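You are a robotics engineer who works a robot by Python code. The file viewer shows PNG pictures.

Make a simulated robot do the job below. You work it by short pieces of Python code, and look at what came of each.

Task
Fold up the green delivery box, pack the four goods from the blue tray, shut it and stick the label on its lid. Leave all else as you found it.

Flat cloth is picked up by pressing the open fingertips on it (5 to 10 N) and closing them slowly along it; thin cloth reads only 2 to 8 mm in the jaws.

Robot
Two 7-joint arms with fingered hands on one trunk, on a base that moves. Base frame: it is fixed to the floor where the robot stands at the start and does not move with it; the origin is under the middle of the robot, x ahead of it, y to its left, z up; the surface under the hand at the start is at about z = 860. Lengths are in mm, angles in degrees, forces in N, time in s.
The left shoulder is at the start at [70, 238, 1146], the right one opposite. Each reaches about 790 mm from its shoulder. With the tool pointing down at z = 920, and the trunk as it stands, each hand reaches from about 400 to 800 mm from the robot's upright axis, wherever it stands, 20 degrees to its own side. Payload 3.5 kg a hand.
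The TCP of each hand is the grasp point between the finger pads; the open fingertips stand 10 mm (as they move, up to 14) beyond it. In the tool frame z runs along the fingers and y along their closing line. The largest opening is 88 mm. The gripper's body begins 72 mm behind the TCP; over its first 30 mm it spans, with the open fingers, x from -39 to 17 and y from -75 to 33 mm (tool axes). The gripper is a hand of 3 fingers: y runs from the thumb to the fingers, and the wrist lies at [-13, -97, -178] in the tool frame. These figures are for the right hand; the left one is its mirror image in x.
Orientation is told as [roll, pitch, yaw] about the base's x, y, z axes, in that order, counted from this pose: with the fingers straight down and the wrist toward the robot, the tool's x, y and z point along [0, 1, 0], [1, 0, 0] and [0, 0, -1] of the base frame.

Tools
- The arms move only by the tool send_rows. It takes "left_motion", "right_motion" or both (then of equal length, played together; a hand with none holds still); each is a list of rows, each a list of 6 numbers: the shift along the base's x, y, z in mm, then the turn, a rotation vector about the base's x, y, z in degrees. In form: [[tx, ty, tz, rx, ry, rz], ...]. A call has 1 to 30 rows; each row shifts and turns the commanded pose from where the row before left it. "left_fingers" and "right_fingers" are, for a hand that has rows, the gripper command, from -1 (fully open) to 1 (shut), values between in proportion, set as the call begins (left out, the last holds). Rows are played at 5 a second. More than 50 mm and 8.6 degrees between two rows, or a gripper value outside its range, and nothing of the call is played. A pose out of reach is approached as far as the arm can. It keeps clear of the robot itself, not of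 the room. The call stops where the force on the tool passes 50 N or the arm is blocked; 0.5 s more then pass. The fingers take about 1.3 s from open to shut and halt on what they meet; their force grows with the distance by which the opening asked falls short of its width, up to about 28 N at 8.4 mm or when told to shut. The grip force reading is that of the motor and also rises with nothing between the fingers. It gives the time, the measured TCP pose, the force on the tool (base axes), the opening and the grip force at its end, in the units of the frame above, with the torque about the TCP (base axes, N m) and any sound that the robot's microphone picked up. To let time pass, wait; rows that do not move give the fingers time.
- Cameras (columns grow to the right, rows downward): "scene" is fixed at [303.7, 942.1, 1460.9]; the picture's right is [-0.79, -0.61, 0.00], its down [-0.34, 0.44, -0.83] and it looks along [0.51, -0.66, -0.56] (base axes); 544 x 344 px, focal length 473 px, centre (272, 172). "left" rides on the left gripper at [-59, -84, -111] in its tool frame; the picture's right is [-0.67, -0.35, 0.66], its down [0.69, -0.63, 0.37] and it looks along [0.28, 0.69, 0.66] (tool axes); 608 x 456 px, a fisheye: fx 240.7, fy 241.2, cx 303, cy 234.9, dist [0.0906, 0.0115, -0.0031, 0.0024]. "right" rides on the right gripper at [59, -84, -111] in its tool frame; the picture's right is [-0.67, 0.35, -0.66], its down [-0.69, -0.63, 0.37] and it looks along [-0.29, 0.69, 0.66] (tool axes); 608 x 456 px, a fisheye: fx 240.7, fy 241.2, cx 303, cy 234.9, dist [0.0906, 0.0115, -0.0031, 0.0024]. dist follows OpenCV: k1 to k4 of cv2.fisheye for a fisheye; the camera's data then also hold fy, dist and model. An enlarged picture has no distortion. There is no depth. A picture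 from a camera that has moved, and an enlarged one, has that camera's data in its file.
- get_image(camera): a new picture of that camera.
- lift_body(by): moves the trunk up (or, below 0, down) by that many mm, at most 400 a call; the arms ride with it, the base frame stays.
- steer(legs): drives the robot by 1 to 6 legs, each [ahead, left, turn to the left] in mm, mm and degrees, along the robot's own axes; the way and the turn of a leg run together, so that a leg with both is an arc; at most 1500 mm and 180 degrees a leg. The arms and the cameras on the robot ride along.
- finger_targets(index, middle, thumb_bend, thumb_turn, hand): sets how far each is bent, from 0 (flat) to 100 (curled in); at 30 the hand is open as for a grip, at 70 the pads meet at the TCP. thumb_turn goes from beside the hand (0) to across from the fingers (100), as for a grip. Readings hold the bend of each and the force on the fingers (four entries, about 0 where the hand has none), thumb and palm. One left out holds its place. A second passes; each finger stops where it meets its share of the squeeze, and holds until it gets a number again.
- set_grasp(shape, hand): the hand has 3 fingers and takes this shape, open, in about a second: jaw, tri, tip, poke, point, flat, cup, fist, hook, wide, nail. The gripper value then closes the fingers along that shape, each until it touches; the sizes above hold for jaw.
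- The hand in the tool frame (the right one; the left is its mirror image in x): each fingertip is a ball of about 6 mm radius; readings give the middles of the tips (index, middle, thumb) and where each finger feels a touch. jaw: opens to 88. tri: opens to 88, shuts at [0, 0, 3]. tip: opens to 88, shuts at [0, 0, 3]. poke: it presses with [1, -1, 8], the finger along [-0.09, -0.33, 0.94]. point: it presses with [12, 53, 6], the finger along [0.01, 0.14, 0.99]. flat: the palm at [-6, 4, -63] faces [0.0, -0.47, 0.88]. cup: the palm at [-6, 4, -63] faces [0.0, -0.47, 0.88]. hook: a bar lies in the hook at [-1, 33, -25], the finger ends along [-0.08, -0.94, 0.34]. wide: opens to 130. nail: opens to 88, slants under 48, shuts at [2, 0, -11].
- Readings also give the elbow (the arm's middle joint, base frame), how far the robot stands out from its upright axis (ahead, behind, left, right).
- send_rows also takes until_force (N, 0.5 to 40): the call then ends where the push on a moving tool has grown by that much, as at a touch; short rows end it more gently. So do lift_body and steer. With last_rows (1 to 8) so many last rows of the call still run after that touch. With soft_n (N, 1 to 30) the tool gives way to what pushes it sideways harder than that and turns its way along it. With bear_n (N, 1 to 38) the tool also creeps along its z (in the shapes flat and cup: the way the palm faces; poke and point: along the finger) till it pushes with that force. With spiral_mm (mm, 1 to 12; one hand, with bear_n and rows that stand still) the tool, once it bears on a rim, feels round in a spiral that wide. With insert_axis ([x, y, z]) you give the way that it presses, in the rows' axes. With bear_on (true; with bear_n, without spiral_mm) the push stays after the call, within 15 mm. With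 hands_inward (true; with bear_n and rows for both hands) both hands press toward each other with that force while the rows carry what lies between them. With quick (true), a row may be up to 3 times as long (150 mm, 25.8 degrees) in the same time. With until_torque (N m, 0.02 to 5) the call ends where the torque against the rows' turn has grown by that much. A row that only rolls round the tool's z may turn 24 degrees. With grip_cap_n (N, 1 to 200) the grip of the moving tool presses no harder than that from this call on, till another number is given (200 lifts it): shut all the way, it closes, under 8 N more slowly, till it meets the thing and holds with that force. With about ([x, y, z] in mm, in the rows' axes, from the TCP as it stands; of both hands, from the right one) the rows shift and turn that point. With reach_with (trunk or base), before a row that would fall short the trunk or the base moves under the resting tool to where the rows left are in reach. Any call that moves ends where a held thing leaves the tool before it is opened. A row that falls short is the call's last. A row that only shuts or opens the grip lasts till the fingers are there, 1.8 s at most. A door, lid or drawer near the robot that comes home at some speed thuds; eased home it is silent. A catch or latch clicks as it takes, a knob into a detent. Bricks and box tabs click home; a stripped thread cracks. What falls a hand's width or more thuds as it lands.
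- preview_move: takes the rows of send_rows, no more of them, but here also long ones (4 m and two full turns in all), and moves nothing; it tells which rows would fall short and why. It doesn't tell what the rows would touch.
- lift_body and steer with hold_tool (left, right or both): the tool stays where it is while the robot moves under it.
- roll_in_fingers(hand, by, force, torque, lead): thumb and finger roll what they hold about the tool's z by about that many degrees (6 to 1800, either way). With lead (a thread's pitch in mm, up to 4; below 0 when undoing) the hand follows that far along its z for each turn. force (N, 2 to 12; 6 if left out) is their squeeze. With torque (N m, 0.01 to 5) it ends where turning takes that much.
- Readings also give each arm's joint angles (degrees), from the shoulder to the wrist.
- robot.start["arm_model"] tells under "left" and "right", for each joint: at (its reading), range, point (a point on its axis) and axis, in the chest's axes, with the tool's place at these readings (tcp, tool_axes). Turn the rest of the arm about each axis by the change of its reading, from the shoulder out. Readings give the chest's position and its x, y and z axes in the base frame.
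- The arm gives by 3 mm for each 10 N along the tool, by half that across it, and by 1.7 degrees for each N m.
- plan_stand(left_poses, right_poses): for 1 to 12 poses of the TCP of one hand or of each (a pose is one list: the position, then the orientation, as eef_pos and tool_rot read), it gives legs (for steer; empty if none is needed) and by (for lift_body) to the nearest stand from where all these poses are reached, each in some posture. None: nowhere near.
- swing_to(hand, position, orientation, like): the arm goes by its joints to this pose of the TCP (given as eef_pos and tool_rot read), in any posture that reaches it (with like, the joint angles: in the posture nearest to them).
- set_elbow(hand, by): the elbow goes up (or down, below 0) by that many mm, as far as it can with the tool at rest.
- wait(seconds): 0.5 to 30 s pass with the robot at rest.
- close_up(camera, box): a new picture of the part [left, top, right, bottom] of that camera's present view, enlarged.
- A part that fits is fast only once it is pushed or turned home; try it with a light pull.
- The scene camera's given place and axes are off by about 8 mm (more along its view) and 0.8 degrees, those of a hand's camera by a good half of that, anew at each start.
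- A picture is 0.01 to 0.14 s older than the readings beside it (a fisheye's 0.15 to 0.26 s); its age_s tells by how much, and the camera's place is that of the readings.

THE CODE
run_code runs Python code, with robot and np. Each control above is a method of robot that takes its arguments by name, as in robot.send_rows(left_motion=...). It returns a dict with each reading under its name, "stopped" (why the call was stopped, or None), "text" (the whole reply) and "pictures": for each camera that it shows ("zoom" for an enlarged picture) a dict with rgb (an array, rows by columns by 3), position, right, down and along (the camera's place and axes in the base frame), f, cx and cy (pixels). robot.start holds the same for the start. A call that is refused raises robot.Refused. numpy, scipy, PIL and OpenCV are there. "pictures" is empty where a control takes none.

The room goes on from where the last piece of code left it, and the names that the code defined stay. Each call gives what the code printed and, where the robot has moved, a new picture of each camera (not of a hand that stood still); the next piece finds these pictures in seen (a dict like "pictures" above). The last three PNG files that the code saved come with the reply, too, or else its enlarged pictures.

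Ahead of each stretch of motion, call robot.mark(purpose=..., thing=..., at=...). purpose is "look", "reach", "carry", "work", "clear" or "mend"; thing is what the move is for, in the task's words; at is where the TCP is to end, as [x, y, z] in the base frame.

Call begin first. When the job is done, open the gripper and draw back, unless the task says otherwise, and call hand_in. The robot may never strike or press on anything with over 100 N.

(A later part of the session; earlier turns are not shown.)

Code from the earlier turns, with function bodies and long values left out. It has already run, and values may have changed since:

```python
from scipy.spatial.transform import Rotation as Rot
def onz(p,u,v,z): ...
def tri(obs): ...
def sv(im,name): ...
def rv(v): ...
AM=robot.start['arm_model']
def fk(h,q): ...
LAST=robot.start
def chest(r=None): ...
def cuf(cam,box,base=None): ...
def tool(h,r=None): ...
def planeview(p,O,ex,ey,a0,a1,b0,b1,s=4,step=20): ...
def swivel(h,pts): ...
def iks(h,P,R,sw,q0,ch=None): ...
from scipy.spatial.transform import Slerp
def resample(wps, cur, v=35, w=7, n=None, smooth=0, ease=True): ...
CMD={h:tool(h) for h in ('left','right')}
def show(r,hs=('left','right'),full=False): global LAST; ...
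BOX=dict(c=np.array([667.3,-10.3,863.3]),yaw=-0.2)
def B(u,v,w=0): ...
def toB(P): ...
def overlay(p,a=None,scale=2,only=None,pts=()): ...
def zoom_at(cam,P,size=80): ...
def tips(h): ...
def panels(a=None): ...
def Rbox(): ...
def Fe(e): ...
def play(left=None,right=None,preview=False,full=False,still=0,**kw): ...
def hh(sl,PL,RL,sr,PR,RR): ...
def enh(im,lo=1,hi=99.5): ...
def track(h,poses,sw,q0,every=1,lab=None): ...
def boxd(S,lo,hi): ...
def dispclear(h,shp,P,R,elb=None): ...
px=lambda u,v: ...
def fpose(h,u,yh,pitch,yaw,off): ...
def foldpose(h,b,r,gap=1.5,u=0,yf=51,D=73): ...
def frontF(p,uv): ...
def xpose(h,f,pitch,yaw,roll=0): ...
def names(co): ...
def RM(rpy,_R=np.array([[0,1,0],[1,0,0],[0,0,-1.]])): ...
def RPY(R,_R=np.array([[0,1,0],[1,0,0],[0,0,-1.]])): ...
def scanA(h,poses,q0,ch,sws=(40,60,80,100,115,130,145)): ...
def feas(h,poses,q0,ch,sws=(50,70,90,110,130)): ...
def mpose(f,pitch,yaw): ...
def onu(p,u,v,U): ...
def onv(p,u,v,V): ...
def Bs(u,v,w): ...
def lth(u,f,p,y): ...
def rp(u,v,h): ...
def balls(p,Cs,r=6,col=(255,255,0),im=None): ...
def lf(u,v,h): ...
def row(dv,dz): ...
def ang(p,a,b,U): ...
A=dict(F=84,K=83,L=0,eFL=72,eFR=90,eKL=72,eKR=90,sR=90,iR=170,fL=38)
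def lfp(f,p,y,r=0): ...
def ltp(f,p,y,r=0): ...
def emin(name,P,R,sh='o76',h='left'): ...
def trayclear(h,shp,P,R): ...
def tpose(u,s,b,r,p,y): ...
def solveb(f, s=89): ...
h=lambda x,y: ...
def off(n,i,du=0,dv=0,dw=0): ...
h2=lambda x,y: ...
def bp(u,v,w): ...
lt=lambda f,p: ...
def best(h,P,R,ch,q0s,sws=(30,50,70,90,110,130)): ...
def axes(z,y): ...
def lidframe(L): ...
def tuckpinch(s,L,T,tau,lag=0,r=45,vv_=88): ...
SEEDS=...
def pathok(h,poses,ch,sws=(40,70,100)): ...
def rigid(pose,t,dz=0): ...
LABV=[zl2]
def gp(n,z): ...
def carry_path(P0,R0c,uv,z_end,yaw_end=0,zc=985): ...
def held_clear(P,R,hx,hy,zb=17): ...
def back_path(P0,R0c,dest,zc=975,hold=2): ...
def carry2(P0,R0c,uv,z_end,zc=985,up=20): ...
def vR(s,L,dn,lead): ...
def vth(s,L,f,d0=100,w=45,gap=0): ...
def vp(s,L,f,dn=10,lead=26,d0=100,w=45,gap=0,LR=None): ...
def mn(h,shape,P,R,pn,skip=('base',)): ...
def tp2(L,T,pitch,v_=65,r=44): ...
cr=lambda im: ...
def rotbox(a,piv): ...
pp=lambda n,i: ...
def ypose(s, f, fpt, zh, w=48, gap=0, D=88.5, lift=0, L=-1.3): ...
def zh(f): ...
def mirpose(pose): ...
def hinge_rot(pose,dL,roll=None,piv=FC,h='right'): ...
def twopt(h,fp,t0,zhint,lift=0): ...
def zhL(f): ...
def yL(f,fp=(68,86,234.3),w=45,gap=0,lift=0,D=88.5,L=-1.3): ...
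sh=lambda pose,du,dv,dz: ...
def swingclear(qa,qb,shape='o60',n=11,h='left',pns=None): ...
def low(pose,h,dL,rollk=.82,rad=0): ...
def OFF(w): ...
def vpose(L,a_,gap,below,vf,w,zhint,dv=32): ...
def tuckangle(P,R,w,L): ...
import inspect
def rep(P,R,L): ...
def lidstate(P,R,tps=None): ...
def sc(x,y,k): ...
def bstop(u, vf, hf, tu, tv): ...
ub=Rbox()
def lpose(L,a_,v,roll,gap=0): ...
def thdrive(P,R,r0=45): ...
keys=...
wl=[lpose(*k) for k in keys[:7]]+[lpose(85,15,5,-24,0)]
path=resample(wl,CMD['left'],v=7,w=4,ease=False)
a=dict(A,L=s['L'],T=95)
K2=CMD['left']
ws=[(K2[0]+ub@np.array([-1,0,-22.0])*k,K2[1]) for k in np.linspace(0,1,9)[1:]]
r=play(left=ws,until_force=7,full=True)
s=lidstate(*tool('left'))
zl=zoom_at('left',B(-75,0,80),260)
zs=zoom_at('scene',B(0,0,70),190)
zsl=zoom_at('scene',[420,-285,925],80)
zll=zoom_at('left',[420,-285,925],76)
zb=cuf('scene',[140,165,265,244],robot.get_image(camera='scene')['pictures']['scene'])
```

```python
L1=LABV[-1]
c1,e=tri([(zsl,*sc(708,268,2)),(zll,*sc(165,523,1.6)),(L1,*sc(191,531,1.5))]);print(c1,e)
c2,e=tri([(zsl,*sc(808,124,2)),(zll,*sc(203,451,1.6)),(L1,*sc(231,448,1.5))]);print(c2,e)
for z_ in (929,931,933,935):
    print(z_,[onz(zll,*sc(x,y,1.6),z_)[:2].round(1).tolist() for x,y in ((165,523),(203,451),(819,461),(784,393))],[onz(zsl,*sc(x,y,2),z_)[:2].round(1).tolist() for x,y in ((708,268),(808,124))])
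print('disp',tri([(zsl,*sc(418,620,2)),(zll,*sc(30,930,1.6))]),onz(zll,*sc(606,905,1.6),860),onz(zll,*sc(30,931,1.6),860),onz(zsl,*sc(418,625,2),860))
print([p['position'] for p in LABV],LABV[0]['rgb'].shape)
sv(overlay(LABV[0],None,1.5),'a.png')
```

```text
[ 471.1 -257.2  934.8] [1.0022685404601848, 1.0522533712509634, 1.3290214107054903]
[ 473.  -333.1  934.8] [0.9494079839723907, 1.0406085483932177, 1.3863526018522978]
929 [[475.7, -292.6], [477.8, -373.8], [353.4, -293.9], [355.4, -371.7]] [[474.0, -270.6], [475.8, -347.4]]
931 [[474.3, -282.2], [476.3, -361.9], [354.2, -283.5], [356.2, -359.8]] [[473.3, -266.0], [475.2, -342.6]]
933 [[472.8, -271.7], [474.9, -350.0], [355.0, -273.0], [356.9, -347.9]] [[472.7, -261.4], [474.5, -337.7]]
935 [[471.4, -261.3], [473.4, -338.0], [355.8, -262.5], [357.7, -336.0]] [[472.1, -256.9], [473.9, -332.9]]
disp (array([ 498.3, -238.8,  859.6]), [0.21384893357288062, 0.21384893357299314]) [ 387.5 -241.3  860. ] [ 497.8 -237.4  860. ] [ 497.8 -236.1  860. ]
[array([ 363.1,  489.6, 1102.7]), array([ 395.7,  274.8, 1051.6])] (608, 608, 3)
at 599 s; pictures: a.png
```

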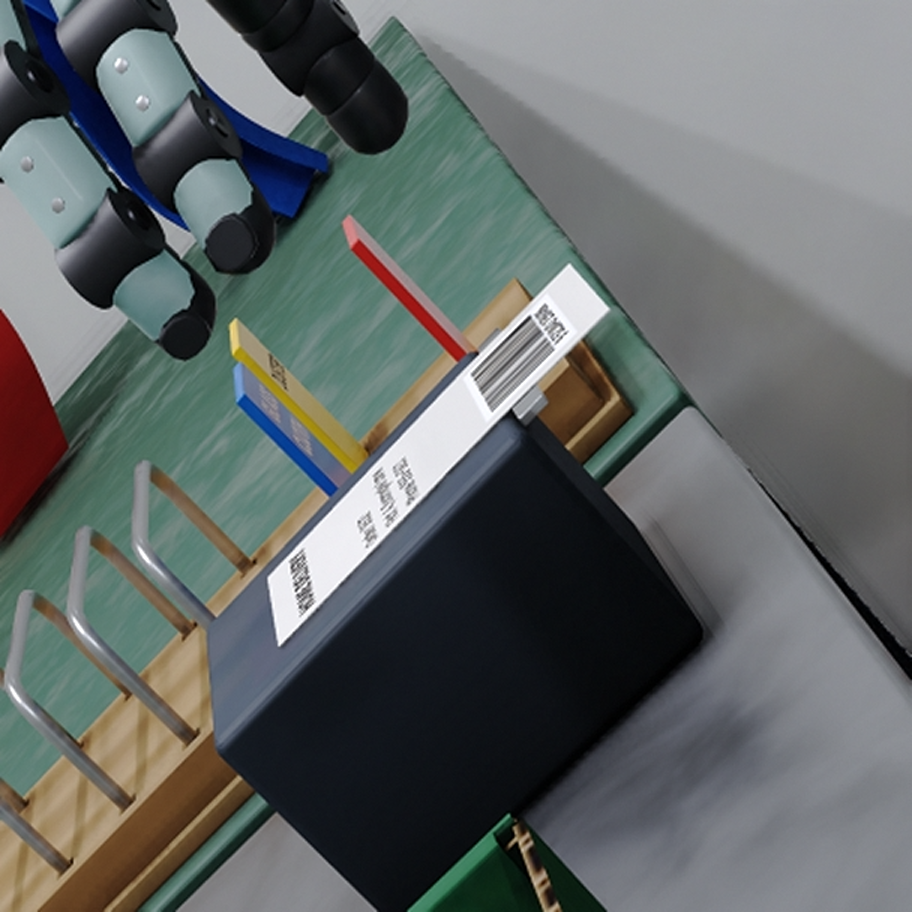

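```python
L0=LABV[0]
for (x,y),(x1,y1),(x2,y2) in (((279,646),(165,523),(191,531)),((267,577),(203,451),(231,448)),((610,309),(819,461),(858,477)),((570,264),(784,393),(825,396))):
    print(tri([(L0,*sc(x,y,1.5)),(zll,*sc(x1,y1,1.6)),(L1,*sc(x2,y2,1.5))])[0].round(1),onz(L0,*sc(x,y,1.5),934.8).round(1))
print('disp then',onz(L0,*sc(703,642,1.5),860))
print('bar',[onz(zll,*sc(x,y,1.6),932).round(1) for x,y in ((672,490),(625,492),(652,398))])
ch=chest();print(ch[0],AM['right']['range'],LAST['right_joint angles'])
def Rfwd(yaw,pitch): return rv([0,0,yaw])@rv([0,pitch,0])@axes([1,0,0],[0,0,1])
def sols(h,P,R,ch,sws=(20,45,70,95)):
    rg=np.array(AM[h]['range']);out=[]
    for sw in sws:
        got=[]
        for q0 in SEEDS:
            q,err,pts=iks(h,P,R,sw,q0,ch)
            if err<1 and not any(np.abs(q-x).max()<10 for x in got):
                got.append(q);out.append((round(swivel(h,pts)),q.round().astype(int).tolist(),round(np.minimum(q-rg[:,0],rg[:,1]-q).min()),pts[3].round().astype(int).tolist()))
    return out
for psi in (-15,0,15):
    print('psi',psi)
    for x in sols('right',[366,-297,935],Rfwd(1+psi,0),ch): print('  pick',x)
    Rl=rv([0,0,BOX['yaw']])@rv([0,18,0])
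    for x in sols('right',B(-41,-20.6,109),Rl@Rfwd(psi,0),ch): print('  place',x)
```

```text
[ 464.3 -206.2  945.9] [ 474.2 -261.9  934.8]
[ 469.7 -309.   939.6] [ 474.2 -338.6  934.8]
[ 359.1 -215.1  943.9] [ 358.8 -257.9  934.8]
[ 358.9 -311.6  938.6] [ 358.6 -333.   934.8]
disp then [ 393.4 -236.3  860. ]
bar [array([ 379.8, -263.8,  932. ]), array([ 387.7, -265.9,  932. ]), array([ 381.7, -364.4,  932. ])]
[  60.7  132.9 1146.6] [[-66.0, 170.0], [-23.0, 147.0], [-147.0, 147.0], [2.0, 144.0], [-164.0, 164.0], [-164.0, 164.0], [-172.0, 172.0]] [103.5, 37.2, -114.4, 64.1, -19.9, 56.1, 94.1]
psi -15
  pick (20, [-20, -9, 35, 116, -34, 52, 27], 14, [-22, -75, 866])
  pick (36, [-27, 3, 23, 116, -164, -49, -148], 0, [-59, -131, 883])
  pick (27, [-23, -4, 30, 116, -24, 50, 19], 19, [-40, -98, 872])
  pick (45, [-29, 10, 18, 115, 2, 51, -5], 29, [-71, -162, 895])
  pick (38, [-27, 4, 23, 116, -8, 49, 5], 27, [-61, -135, 885])
  pick (45, [-29, 10, 18, 116, -151, -51, -159], 13, [-71, -162, 895])
  pick (55, [-31, 18, 12, 115, 14, 54, -17], 29, [-79, -197, 911])
  pick (70, [-33, 31, 4, 115, 27, 64, -34], 29, [-78, -252, 940])
  pick (61, [-32, 23, 9, 115, 20, 57, -24], 29, [-80, -218, 922])
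  pick (59, [-32, 21, 10, 115, -132, -57, -172], 0, [-80, -212, 919])
  pick (95, [-32, 51, -11, 115, 39, 86, -56], 29, [-43, -331, 993])
  pick (63, [-32, 25, 8, 115, 22, 59, -27], 29, [-80, -228, 927])
  pick (59, [-32, 22, 10, 115, -132, -57, -172], 0, [-80, -213, 919])
  place (20, [28, 1, -62, 104, -56, -115, 100], 24, [212, -73, 861])
  place (20, [28, 1, -62, 104, 47, 115, -156], 16, [212, -73, 861])
  place (45, [46, 8, -75, 104, -15, -154, 128], 10, [295, -92, 906])
  place (38, [41, 7, -71, 104, 42, 140, -172], 0, [273, -89, 890])
  place (49, [49, 9, -77, 104, -3, -164, 138], 0, [307, -92, 915])
  place (38, [41, 7, -71, 104, 42, 140, -172], 0, [273, -90, 890])
  place (49, [49, 9, -77, 104, -3, -164, 138], 0, [307, -92, 915])
  place (38, [41, 7, -71, 104, 42, 141, -172], 0, [274, -90, 891])
psi 0
  pick (20, [-14, -6, 46, 111, -53, 67, 46], 17, [3, -94, 855])
  pick (50, [-27, 14, 24, 110, -164, -58, -131], 0, [-62, -184, 896])
  pick (46, [-26, 11, 26, 110, -20, 58, 23], 34, [-57, -172, 889])
  pick (45, [-26, 11, 27, 110, -21, 58, 24], 34, [-56, -170, 888])
  pick (50, [-27, 14, 24, 110, -164, -58, -131], 0, [-62, -185, 896])
  pick (70, [-32, 30, 12, 110, 8, 63, -4], 34, [-74, -252, 938])
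  pick (70, [-32, 30, 12, 110, -138, -63, -151], 21, [-74, -252, 938])
  pick (95, [-34, 50, -3, 110, 27, 78, -29], 32, [-52, -327, 995])
  pick (95, [-34, 50, -3, 110, -109, -78, -165], 7, [-52, -327, 995])
  place (20, [23, 8, -62, 114, -59, -98, 100], 30, [194, -114, 854])
  place (20, [23, 8, -62, 114, 61, 98, -140], 30, [194, -114, 854])
  place (45, [42, 16, -76, 114, -29, -131, 120], 30, [285, -136, 900])
  place (45, [42, 16, -76, 114, 56, 131, -155], 17, [285, -135, 900])
  place (62, [56, 18, -86, 114, 8, -164, 152], 0, [339, -130, 946])
  place (60, [54, 18, -85, 114, 43, 158, -172], 0, [332, -132, 940])
  place (62, [56, 18, -86, 114, 8, -164, 152], 0, [339, -131, 947])
  place (60, [54, 18, -85, 114, 43, 158, -172], 0, [333, -132, 940])
psi 15
  pick (20, [-9, 0, 51, 103, -62, 83, 55], 23, [26, -129, 850])
  pick (56, [-25, 22, 25, 103, -164, -70, -112], 0, [-48, -227, 905])
  pick (45, [-21, 15, 32, 103, -35, 72, 39], 38, [-33, -195, 884])
  pick (56, [-25, 22, 25, 103, -164, -70, -112], 0, [-48, -227, 905])
  pick (70, [-29, 32, 16, 102, -8, 71, 16], 37, [-56, -268, 936])
  pick (70, [-29, 32, 16, 102, -148, -71, -125], 16, [-56, -268, 936])
  pick (95, [-32, 51, 1, 102, 13, 81, -8], 34, [-40, -335, 997])
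  pick (95, [-32, 51, 1, 102, -121, -81, -142], 30, [-40, -335, 997])
  place (20, [18, 15, -58, 121, -64, -78, 101], 23, [171, -153, 852])
  place (20, [18, 15, -58, 121, 72, 78, -123], 23, [171, -153, 852])
  place (45, [37, 24, -74, 121, -41, -108, 117], 23, [266, -182, 897])
  place (45, [37, 24, -74, 121, 70, 108, -132], 23, [266, -182, 897])
  place (67, [56, 27, -89, 121, -12, -139, 143], 23, [341, -175, 960])
  place (70, [58, 27, -91, 121, 60, 143, -145], 21, [349, -171, 969])
  place (77, [64, 27, -96, 121, 10, -158, 163], 6, [368, -161, 993])
  place (79, [66, 26, -98, 121, 48, 164, -159], 0, [373, -158, 999])
at 599 s; pictures: none, as the robot has not moved
```

```python
A.update(L=91.3,T=90);pn=panels(A);ub=Rbox()
PSI=20;Rpick=Rfwd(0.8+PSI,0);Ppick=np.array([366.,-296.5,935.])
curR=CMD['right'];curL=CMD['left']
def mixR(a,b,t): return Slerp([0,1],Rot.from_matrix([a,b]))(t).as_matrix()
print(np.degrees(Rot.from_matrix(Rpick@curR[1].T).magnitude()))
wr=[(curR[0]+ub@[14,-8,55],mixR(curR[1],Rpick,.04)),(np.array([560,10,1050.]),mixR(curR[1],Rpick,.3)),(np.array([420,-190,1075.]),mixR(curR[1],Rpick,.7)),(np.array([325,-295,1005.]),mixR(curR[1],Rpick,.97)),(Ppick-Rpick[:,2]*48+[0,0,2],Rpick)]
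pr_=resample(wr,curR,v=38,w=7.5,smooth=2)
Rlp=ub@rv([0,8,0])@np.c_[[1,0,0],[0,-1,0],[0,0,-1]].astype(float)
Plh=B(50,-14,150)
wl=[(curL[0]+[0,0,35],curL[1]),(B(-10,10,150),mixR(curL[1],Rlp,.5)),(Plh,Rlp)]
pl_=resample(wl,curL,n=len(pr_),smooth=2)
print(len(pr_),RPY(Rlp))
q=np.array(LAST['right_joint angles']);
for i,((P,R),(Pl,Rl_)) in enumerate(zip(pr_,pl_)):
    q,err,pts=iks('right',P,R,np.interp(i,[0,len(pr_)],[105,70]),q)
    print(i,P.round(),q.round(),round(err),pts[3].round(),mn('right','o60',P,R,pn),dispclear('right','o60',P,R,pts[3]),'| L',mn('left','o60',Pl,Rl_,pn),hh('o60',Pl,Rl_,'o60',P,R))
qs=track('left',pl_,90,LAST['left_joint angles'],every=4)
play(left=pl_,right=pr_,preview=True)
```

```text
105.37943680523703
19 [  -8.     0.  -103.6]
0 [607. 102. 943.] [ 92.  42. -88.  65. -51.  62. 109.] 0 [ 409. -190. 1161.] ('idx', 'L', 4) (182, 188) | L ('mid', 'L', 11) 112
1 [607.  91. 968.] [ 93.  47. -86.  70. -52.  60. 112.] 0 [ 401. -211. 1171.] ('th', 'L', 18) (189, 194) | L ('th', 'F', 22) 111
2 [599.  73. 993.] [ 91.  55. -83.  82. -51.  51. 117.] 0 [ 381. -252. 1179.] ('th', 'L', 35) (190, 194) | L ('th', 'F', 25) 106
3 [ 586.   51. 1014.] [ 88.  64. -79.  93. -51.  42. 122.] 0 [ 352. -293. 1182.] ('th', 'L', 52) (188, 191) | L ('th', 'F', 27) 101
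4 [ 571.   27. 1032.] [ 82.  73. -73. 103. -51.  34. 125.] 0 [ 318. -328. 1180.] ('th', 'fR', 67) (185, 186) | L ('th', 'F', 30) 101
5 [ 553.    1. 1046.] [ 73.  80. -64. 111. -50.  27. 126.] 0 [ 280. -357. 1172.] ('th', 'sR', 80) (175, 178) | L ('th', 'F', 36) 108
6 [ 534.  -28. 1054.] [ 57.  86. -49. 118. -46.  22. 122.] 0 [ 237. -380. 1160.] ('th', 'sR', 96) (162, 164) | L ('th', 'L', 42) 123
7 [ 513.  -58. 1058.] [ 33.  89. -27. 123. -38.  19. 112.] 0 [ 190. -397. 1144.] ('th', 'sR', 116) (148, 147) | L ('th', 'L', 47) 142
8 [ 491.  -88. 1062.] [  7.  88.  -3. 126. -24.  18.  96.] 0 [ 141. -406. 1128.] ('th', 'sR', 140) (135, 132) | L ('th', 'L', 51) 167
9 [ 470. -118. 1066.] [-12.  83.  14. 128. -11.  20.  78.] 0 [  93. -407. 1113.] ('th', 'sR', 166) (125, 118) | L ('th', 'L', 55) 196
10 [ 449. -148. 1069.] [-25.  77.  24. 129.  -2.  24.  63.] 0 [  47. -401. 1097.] ('th', 'table', 171) (116, 108) | L ('th', 'L', 58) 228
11 [ 427. -178. 1068.] [-33.  70.  29. 129.   1.  30.  53.] 0 [   6. -389. 1080.] ('body', 'table', 157) (104, 101) | L ('th', 'L', 59) 260
12 [ 405. -205. 1061.] [-37.  62.  30. 128.   2.  37.  45.] 0 [ -30. -370. 1059.] ('body', 'table', 135) (91, 92) | L ('th', 'L', 60) 290
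13 [ 383. -230. 1047.] [-39.  54.  29. 126.   0.  45.  39.] 0 [ -59. -346. 1036.] ('body', 'table', 108) (77, 73) | L ('th', 'L', 61) 320
14 [ 361. -255. 1031.] [-40.  46.  28. 122.  -3.  54.  34.] 0 [ -80. -319. 1014.] ('body', 'table', 73) (67, 55) | L ('th', 'L', 61) 350
15 [ 342. -277. 1011.] [-39.  40.  26. 117.  -5.  62.  29.] 0 [ -91. -294.  992.] ('body', 'table', 35) (60, 39) | L ('th', 'L', 62) 378
16 [ 329. -295.  987.] [-37.  35.  24. 111.  -9.  70.  26.] 0 [ -91. -276.  972.] ('body', 'table', -2) (57, 25) | L ('th', 'L', 63) 400
17 [ 323. -306.  961.] [-35.  32.  24. 105. -14.  76.  25.] 0 [ -84. -265.  956.] ('body', 'table', -32) (59, 24) | L ('mid', 'L', 64) 413
18 [ 321. -314.  937.] [-32.  30.  23.  99. -18.  81.  24.] 0 [ -75. -257.  942.] ('body', 'table', -58) (61, 35) | L ('mid', 'L', 63) 422
0 [444.1 172.8 953.2] [-40.3 -15.6 -50. ] q [ 63.  65. -66. 117. -66.  30. 165.] 0.0 elb [ 312.  594. 1096.]
4 [464.7 161.6 988.1] [-34.2 -15.3 -59.3] q [ 73.  62. -67. 110. -64.  41. 156.] 0.0 elb [ 340.  572. 1123.]
8 [ 496.6  144.1 1006.5] [-25.1 -12.9 -73.3] q [ 83.  54. -69.  97. -65.  56. 141.] 0.0 elb [ 376.  527. 1146.]
12 [ 524.9  125.9 1013.3] [-17.   -8.6 -86.6] q [ 90.  44. -71.  83. -70.  71. 125.] 0.0 elb [ 402.  474. 1161.]
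16 [ 550.9  107.5 1013.3] [-10.2  -2.6 -99.1] q [ 96.  34. -72.  68. -77.  85. 107.] 0.0 elb [ 417.  416. 1171.]
18 [ 560.9  100.4 1013.3] [  -8.     0.  -103.6] q [ 97.  30. -72.  61. -81.  90. 100.] 0.0 elb [ 419.  391. 1174.]
19 rows: every row is in reach
left fingertips at the last pose, as now bent (base frame): [[546.0, 68.0, 1010.0], [561.0, 63.0, 1008.0], [568.0, 136.0, 1009.0]]
right fingertips at the last pose, as now bent (base frame): [[322.0, -307.0, 982.0], [327.0, -320.0, 982.0], [322.0, -313.0, 887.0]]
at 599 s; pictures: scene
```

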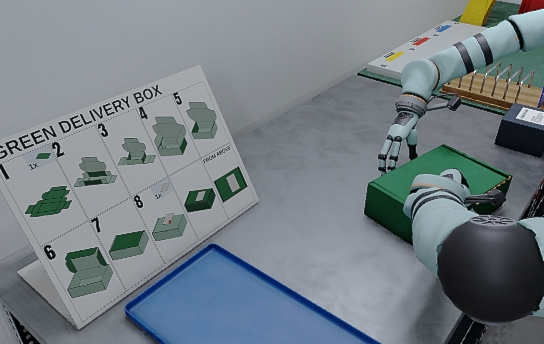

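```python
wr[0]=(curR[0]+ub@[24,-8,52],mixR(curR[1],Rpick,.03));wr[1]=(np.array([565,5,1050.]),mixR(curR[1],Rpick,.3))
pr_=resample(wr,curR,v=38,w=7.5,smooth=2);pl_=resample(wl,curL,n=len(pr_),smooth=2)
print([mn('right','o76',P,R,pn) for P,R in pr_[:4]])
robot.mark(purpose='reach',thing='label',at=pr_[-1][0].round().tolist())
r=play(left=pl_,right=pr_,right_fingers=1-2*34/130,full=True)
zr=zoom_at('right',[370,-296,935],200);sv(enh(overlay(zr,None,1.5,pts=[[357,-259,935],[358,-335,935],[472,-257,935],[473,-333,935]])),'a.png')
zs=zoom_at('scene',B(0,0,70),190);sv(overlay(zs,A,2,only=('F','L','sL','K')),'b.png')
```

```text
[('idx', 'L', 7), ('th', 'L', 22), ('th', 'L', 35), ('th', 'L', 48)]
t 603.7 stopped None
  left [559.6, 99.7, 1011.9] [-8.1, 0.1, -103.4] F [-0.1, -0.1, 0.2] w 59.3 gf 0.0 ff [0.1, 0.0, 0.0, 0.0, 0.1, 0.1] touch None
     q [110.8, 31.9, -98.7, 63.5, -49.5, 76.9, 94.3] elbow [409.8, 382.9, 1236.0] wide bend [44.0, 43.0, 42.0, 99.0] tips [[-5.5, 34.8, 2.8], [10.5, 35.0, 2.8], [-0.6, -36.4, 2.9]]
  right [322.9, -312.9, 936.6] [12.9, -89.5, 8.0] F [0.8, 0.2, -0.8] w 33.4 gf 0.1 ff [0.0, 0.0, 0.0, 0.1, 0.0, 0.0] touch None
     q [14.0, 92.6, -88.8, 102.1, -1.7, 160.8, -79.6] elbow [126.6, -409.3, 1127.3] wide bend [55.0, 55.0, 55.0, 100.0] tips [[4.4, 23.5, 2.5], [-9.0, 23.0, 2.6], [0.1, -22.7, 3.3]]
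   ['stops so far: 2, the hardest at 53 N']
   base [45.0, 130.7, 0.3] chest [60.0, 130.2, 1148.6] [-224.0, 230.0]
at 604 s; pictures: scene, right, left, a.png, b.png
```

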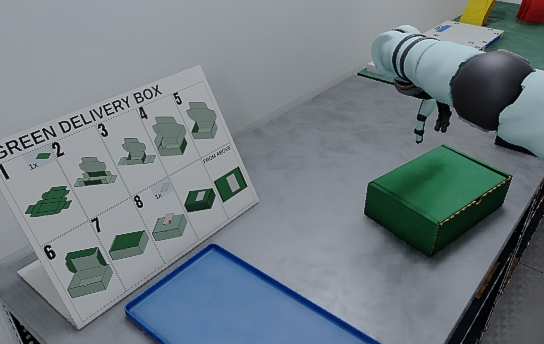

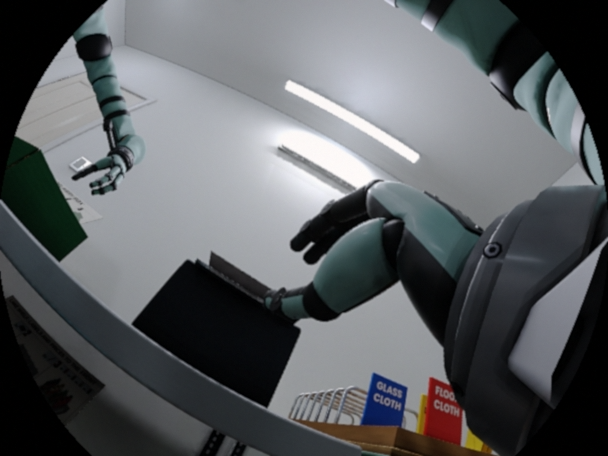

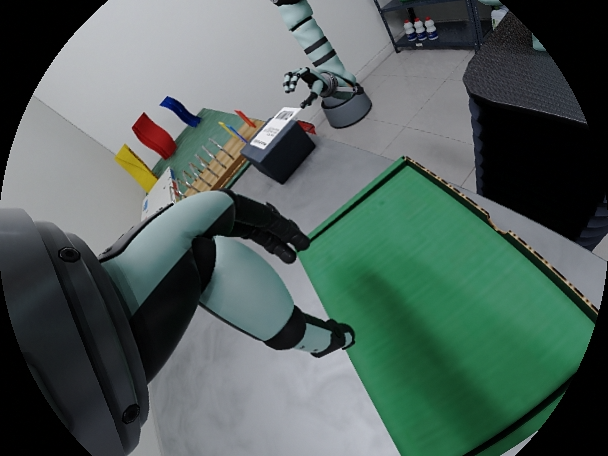

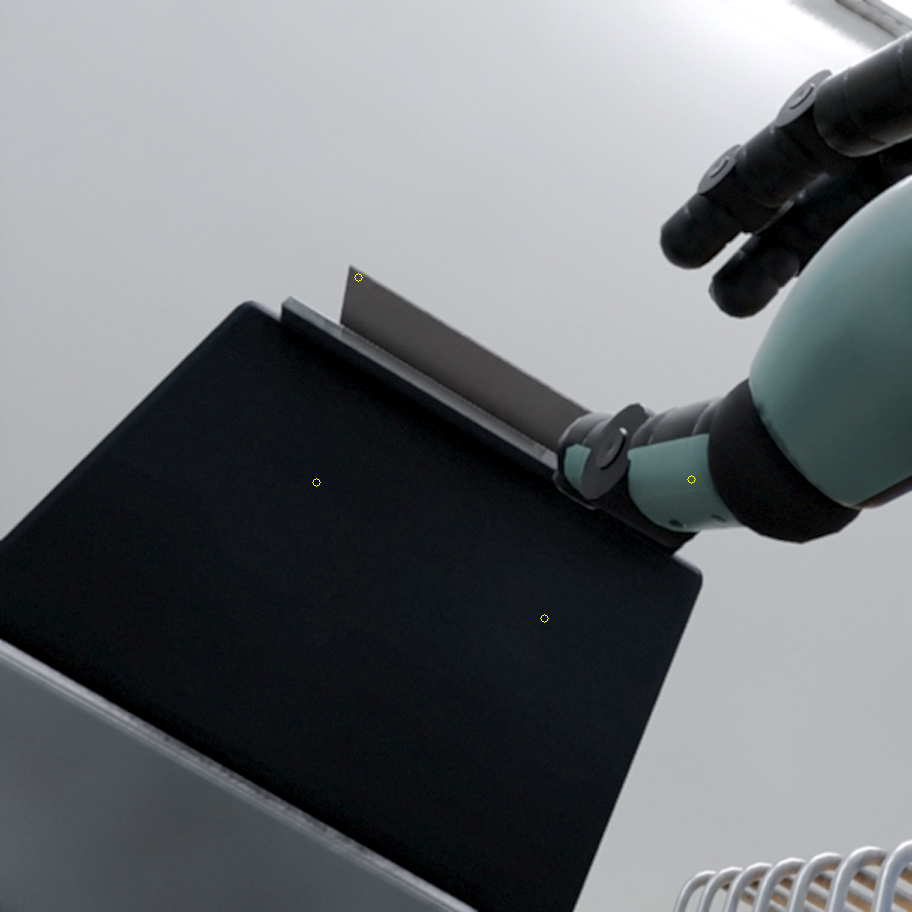

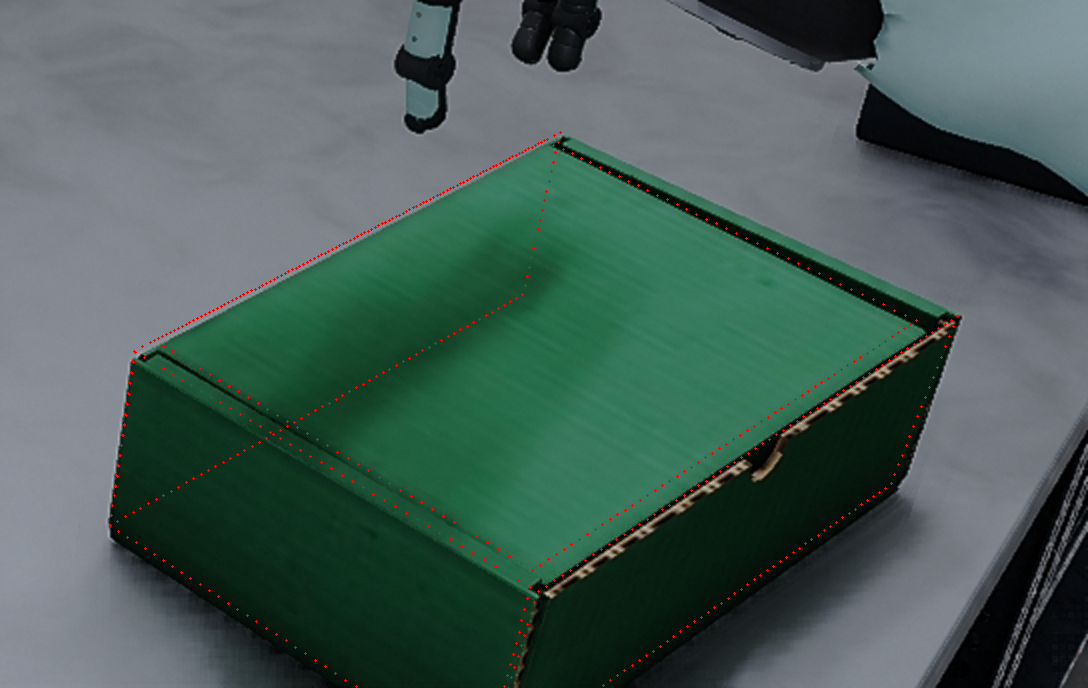

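```python
zl=zoom_at('left',[385,-296,935],80);sv(overlay(zl,None,1.6,pts=[[357,-259,935],[358,-335,935],[472,-257,935],[473,-333,935]]+list(tips('right'))),'a.png')
zr2=zoom_at('right',[365,-285,935],110);sv(enh(overlay(zr2,None,1.6,pts=list(tips('right')))),'b.png')
print(tips('right').round(1))
```

```text
[[ 323.9 -307.9  960.1]
 [ 328.7 -320.4  959.6]
 [ 325.8 -311.7  913.9]]
at 604 s; pictures: a.png, b.png
```

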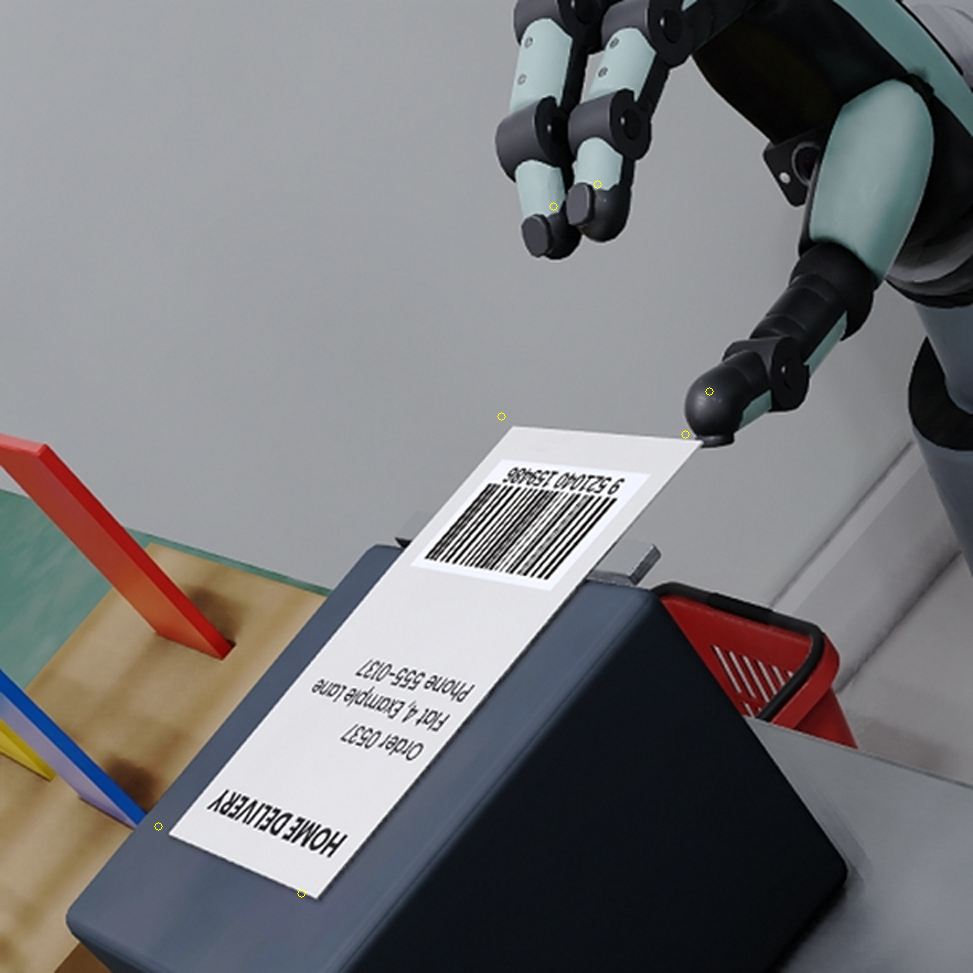

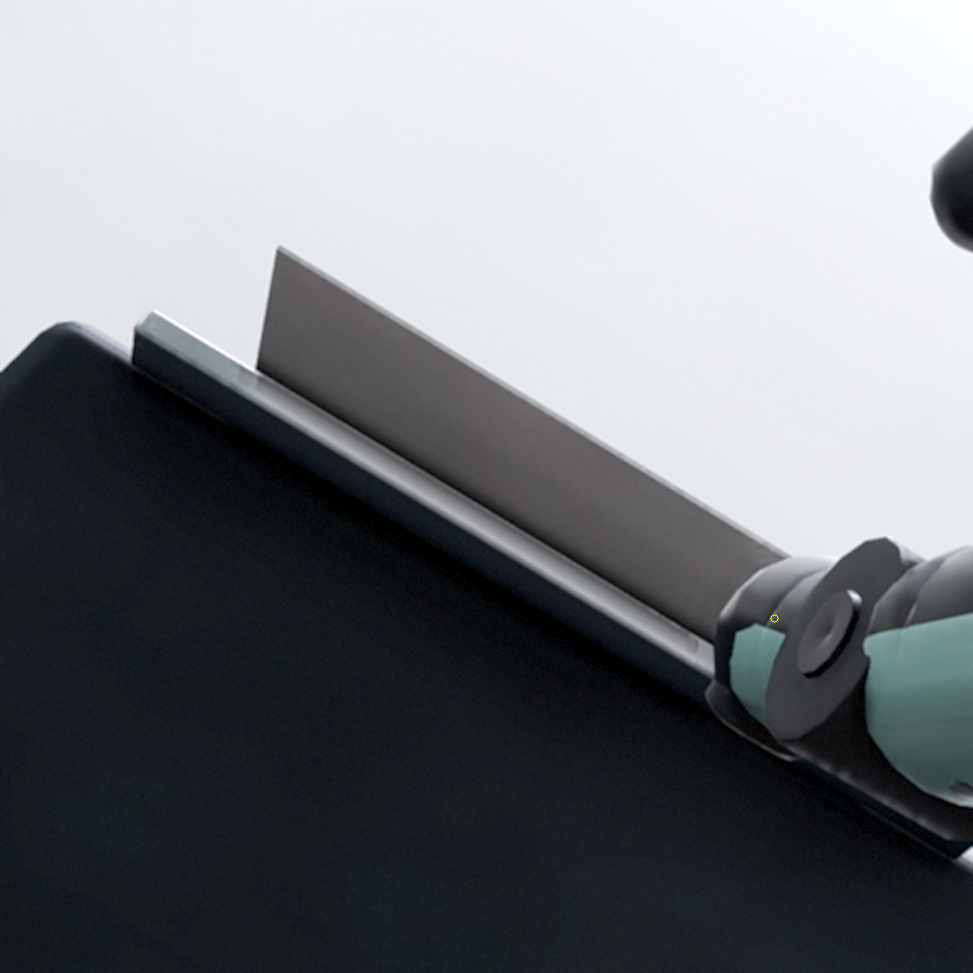

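```python
cL,e=tri([(zl,*sc(702,441,1.6)),(zr2,*sc(279,247,1.6))]);print(cL.round(1),e)
print('bar',tri([(zl,*sc(654,545,1.6)),(zr2,*sc(154,312,1.6))]))
cs=[onz(zl,*sc(x,y,1.6),cL[2]) for x,y in ((702,441),(513,426),(170,833),(319,899))];print(np.round(cs,1),[round(np.linalg.norm(cs[i]-cs[(i+1)%4]),1) for i in range(4)])
print('edge in right cam',[onz(zr2,*sc(x,y,1.6),cL[2]).round(1) for x,y in ((279,247),(530,402),(788,557),(257,371))])
print(tri([(zl,*sc(319,899,1.6)),(zsl,*sc(708,268,2))]),tri([(zl,*sc(170,833,1.6)),(zsl,*sc(808,124,2))]))
```

```text
[ 355.5 -256.3  934.1] [1.2021782688620828, 1.2021782688622007]
bar (array([ 379.6, -244. ,  933.9]), [1.3607174720129487, 1.3607174720130923])
[[ 356.9 -253.7  934.1]
 [ 359.  -329.1  934.1]
 [ 472.7 -328.5  934.1]
 [ 470.9 -251.8  934.1]] [np.float64(75.4), np.float64(113.7), np.float64(76.7), np.float64(114.0)]
edge in right cam [array([ 353. , -257.2,  934.1]), array([ 353.9, -283.7,  934.1]), array([ 354.1, -311.2,  934.1]), array([ 376.6, -256.9,  934.1])]
(array([ 471.3, -250.1,  936.4]), [1.410829764826366, 1.410829764826438]) (array([ 473.1, -327.3,  935.9]), [1.2776366123342282, 1.277636612334382])
at 604 s; pictures: none, as the robot has not moved
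```

```python
Rpick=Rfwd(0.8+PSI,0);Ppick=np.array([363.,-295.5,935.2])
ap=resample([(Ppick,Rpick)],CMD['right'],v=16)
Rpl=rv([0,0,BOX['yaw']])@rv([0,18,0])@Rfwd(PSI,0)
pull=[(Ppick+[-4,0,3],Rpick),(Ppick+[-12,0,12],Rpick),(Ppick+[-18,3,28],Rpick)]
car=resample([(np.array([370,-200,990.]),mixR(Rpick,Rpl,.25)),(B(-48,-60,135),Rpl),(B(-41,-20.6,128),Rpl),(B(-41,-20.6,109),Rpl)],pull[-1],v=35,smooth=1)
r=play(right=ap+pull+car,preview=True);print(r['text'])
for x in sols('right',*car[-1],chest(),sws=(45,70,95)): print(x)
print(swivel('right',fk('right',np.array(LAST['right_joint angles']))[2]@chest()[1].T+chest()[0]))
```

```text
21 rows: every row is in reach
right fingertips at the last pose, as now bent (base frame): [[480.0, 119.0, 992.0], [481.0, 105.0, 990.0], [466.0, 117.0, 948.0]]
every row is in reach
right fingertips at the last pose, as now bent (base frame): [[480.0, 119.0, 992.0], [481.0, 105.0, 990.0], [466.0, 117.0, 948.0]]
(45, [35, 26, -72, 122, -45, -100, 118], 22, [258, -197, 898])
(45, [35, 26, -72, 122, 74, 100, -124], 22, [258, -197, 898])
(69, [55, 30, -90, 122, -18, -131, 142], 22, [339, -190, 965])
(70, [57, 30, -91, 122, 67, 133, -134], 22, [342, -189, 969])
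(82, [67, 29, -100, 122, 7, -153, 165], 7, [374, -170, 1008])
(86, [71, 28, -103, 122, 51, 164, -151], 0, [383, -162, 1022])
170.45337563208025
at 604 s; pictures: scene
```

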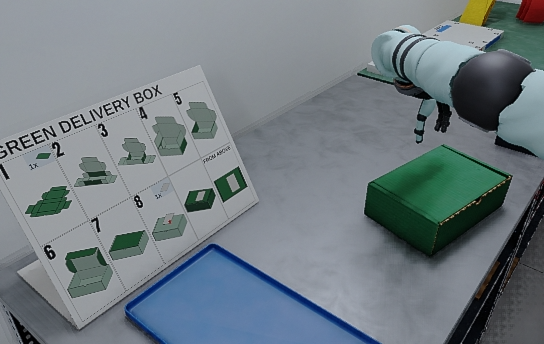

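```python
allp=ap+pull+car
for sw in (45,60,75,170):
    q=np.array([-30,30,16,102,-10,80,16.]) if sw<100 else np.array(LAST['right_joint angles']);out=[]
    for i,(P,R) in enumerate(allp):
        q,err,pts=iks('right',P,R,sw,q)
        E=pts[3];W=pts[5];S=np.array([np.r_[E+(W-E)*t,55 if t==0 else 45] for t in np.linspace(0,1,8)])
        if i%3==0 or i==len(allp)-1: out.append((i,E.round().astype(int).tolist(),round(q[5]),round(float(boxd(S,[378,-356,860],[499,-236,936]).min())),round(float(boxd(S,[366,-900,800],[1000,900,860]).min()))))
    print(sw,out)
```

```text
45 [(0, [-39, -190, 885], 83, 170, 154), (3, [-28, -204, 885], 77, 134, 120), (6, [-45, -194, 890], 74, 150, 138), (9, [-75, -179, 903], 50, 138, 130), (12, [-62, -244, 923], 29, 133, 118), (15, [106, -309, 917], 67, 165, 107), (18, [245, -225, 903], 98, 78, 73), (20, [258, -197, 898], 100, 71, 60)]
60 [(0, [-63, -230, 916], 80, 170, 154), (3, [-47, -247, 915], 74, 134, 120), (6, [-67, -238, 922], 71, 150, 138), (9, [-87, -235, 936], 48, 138, 130), (12, [-37, -302, 951], 41, 133, 118), (15, [167, -332, 950], 86, 138, 107), (18, [301, -227, 945], 118, 23, 52), (20, [311, -197, 939], 119, 23, 41)]
75 [(0, [-73, -271, 950], 81, 170, 154), (3, [-51, -289, 949], 76, 134, 120), (6, [-74, -281, 960], 72, 150, 138), (9, [-82, -288, 973], 53, 138, 130), (12, [1, -348, 984], 56, 133, 118), (15, [230, -336, 989], 106, 102, 107), (18, [350, -213, 993], 140, 13, 79), (20, [356, -182, 985], 140, 21, 65)]
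170 [(0, [135, -409, 1124], 162, 170, 155), (3, [173, -402, 1122], 164, 134, 120), (6, [155, -407, 1149], 160, 150, 138), (9, [202, -395, 1161], 151, 137, 130), (12, [294, -349, 1127], 164, 104, 119), (15, [347, -284, 1072], 164, 73, 105), (18, [379, -194, 1031], 164, 48, 90), (20, [384, -162, 1023], 164, 59, 68)]
at 604 s; pictures: none, as the robot has not moved
```

```python
robot.mark(purpose='reach',thing='label',at=Ppick.round().tolist())
r=play(right=ap,full=True)
print(tips('right').round(1),np.degrees(Rot.from_matrix(tool('right')[1]@Rpick.T).as_rotvec()).round(1))
zl=zoom_at('left',[385,-296,935],80);sv(overlay(zl,None,1.6),'a.png')
zr2=zoom_at('right',[365,-295,935],190);sv(enh(overlay(zr2,None,1.6,pts=list(tips('right')))),'b.png')
```

```text
t 604.9 stopped None
  right [362.7, -297.9, 931.6] [13.4, -89.4, 7.6] F [0.1, -1.3, -0.7] w 33.4 gf 0.0 ff [0.0, 0.1, 0.1, 0.1, 0.1, 0.0] touch None
     q [20.2, 90.3, -89.2, 102.1, 13.7, 145.9, -67.3] elbow [141.4, -406.2, 1117.1] wide bend [55.0, 55.0, 55.0, 100.0] tips [[4.4, 23.5, 2.5], [-9.0, 23.0, 2.6], [0.1, -22.7, 3.3]]
   ['stops so far: 2, the hardest at 53 N']
   base [45.0, 130.7, 0.3] chest [60.1, 130.5, 1148.4] [-224.0, 230.0]
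[[ 363.7 -292.9  955.1]
 [ 368.6 -305.3  954.6]
 [ 365.5 -296.7  908.9]] [-0.1  0.6  0.2]
at 605 s; pictures: scene, right, a.png, b.png
```

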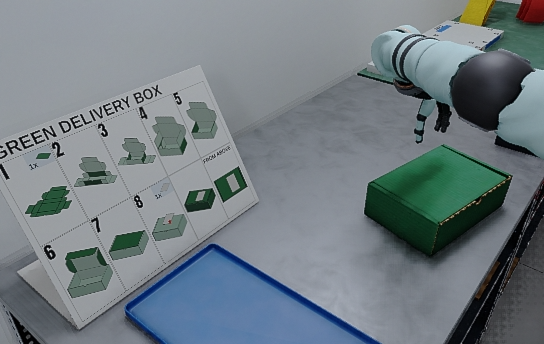

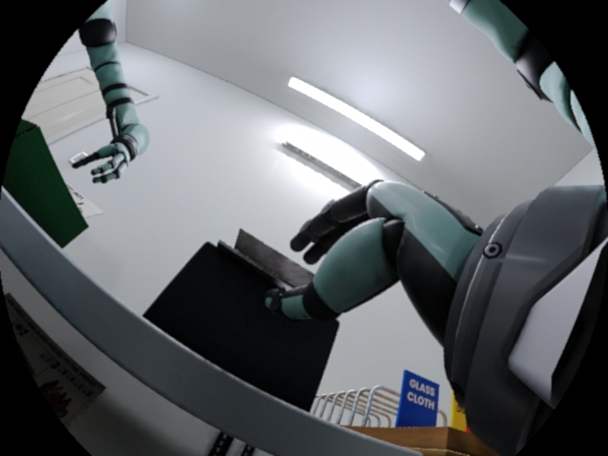

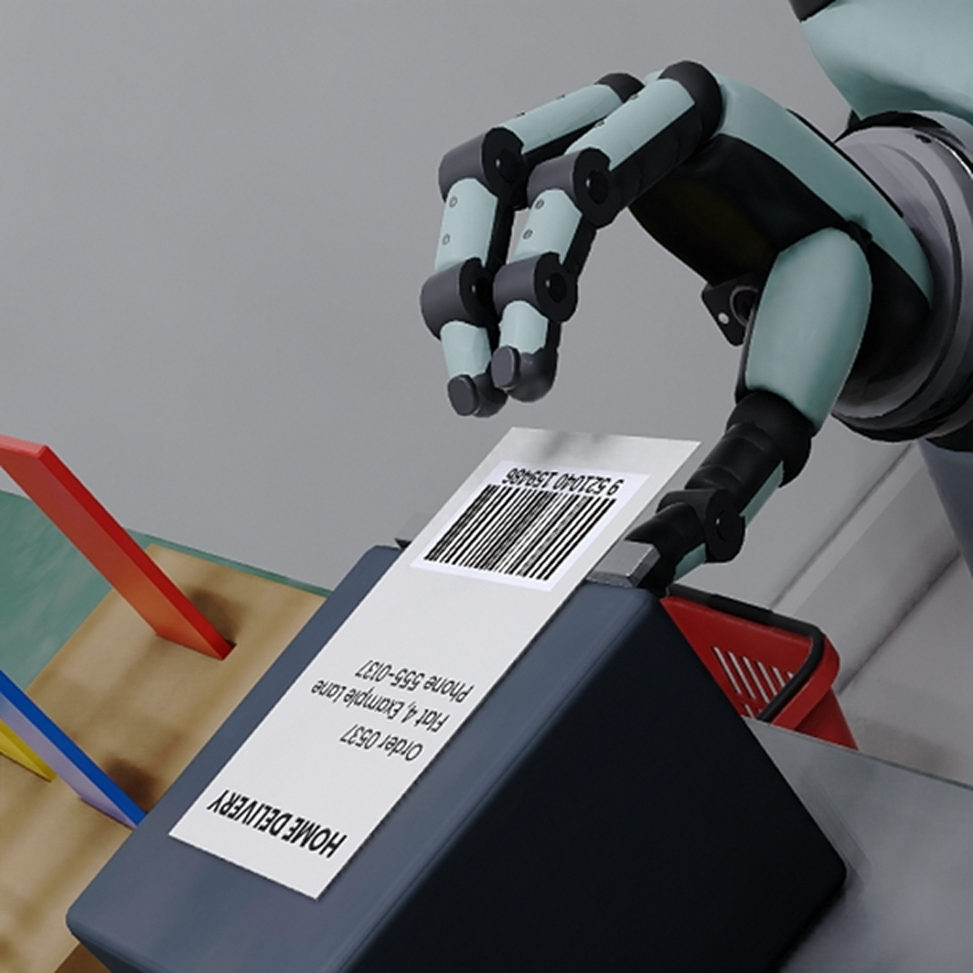

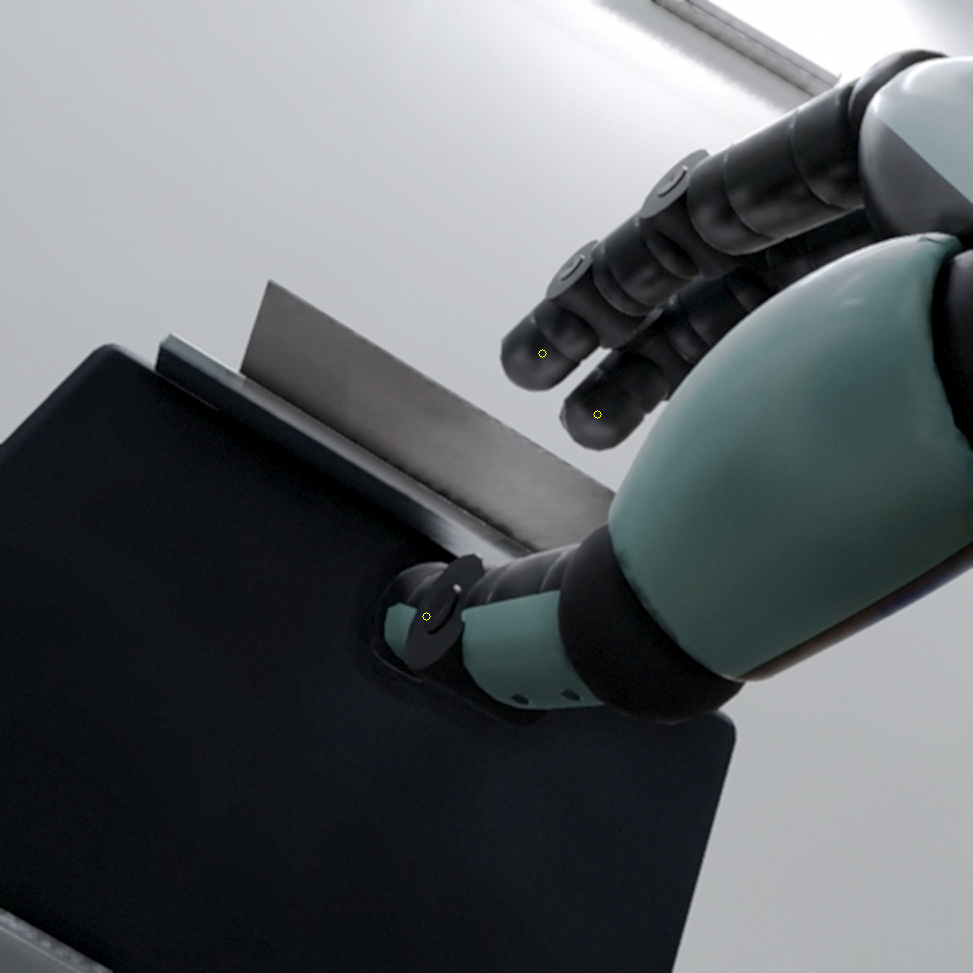

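```python
print(tri([(zl,*sc(702,441,1.6)),(zr2,*sc(269,280,1.6))]),onz(zr2,*sc(269,280,1.6),934.3),onz(zr2,*sc(611,491,1.6),934.3),onz(zr2,*sc(173,335,1.6),934))
Pg=Ppick+[1.2,2,3.2]
robot.mark(purpose='reach',thing='label',at=[364,-296,935])
r=play(right=[(Pg,Rpick)]*2,still=3,right_fingers=1,grip_cap_n=12,full=True)
print(tips('right').round(1))
zl=zoom_at('left',[400,-296,935],80);sv(overlay(zl,None,1.6),'a.png')
zr2=zoom_at('right',[365,-295,935],190);sv(enh(overlay(zr2,None,1.6,pts=list(tips('right')))),'b.png')
```

```text
(array([ 355.9, -255.4,  933.7]), [0.5100470436734579, 0.5100470436735243]) [ 355.9 -255.4  934.3] [ 357.  -310.1  934.3] [ 379.5 -243.7  934. ]
t 606.3 stopped None
  right [363.8, -294.2, 935.4] [13.9, -89.5, 7.1] F [-0.3, -0.4, 1.3] w 0.6 gf 0.1 ff [1.0, 0.0, 0.0, 0.0, 0.0, 0.1] touch [[5.2, -0.1, 4.5], None, None]
     q [20.6, 90.9, -89.5, 103.2, 14.2, 145.2, -67.3] elbow [141.8, -407.9, 1122.8] wide bend [68.0, 67.0, 69.0, 100.0] tips [[4.8, 3.7, 3.6], [-9.0, 8.9, 3.6], [1.3, -7.5, 2.8]]
   ['stops so far: 2, the hardest at 53 N']
   base [45.0, 130.7, 0.3] chest [59.8, 130.4, 1148.4] [-224.0, 230.0]
[[ 365.5 -288.4  939.1]
 [ 370.5 -301.3  944.3]
 [ 365.9 -292.   927.9]]
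at 606 s; pictures: scene, right, a.png, b.png
```

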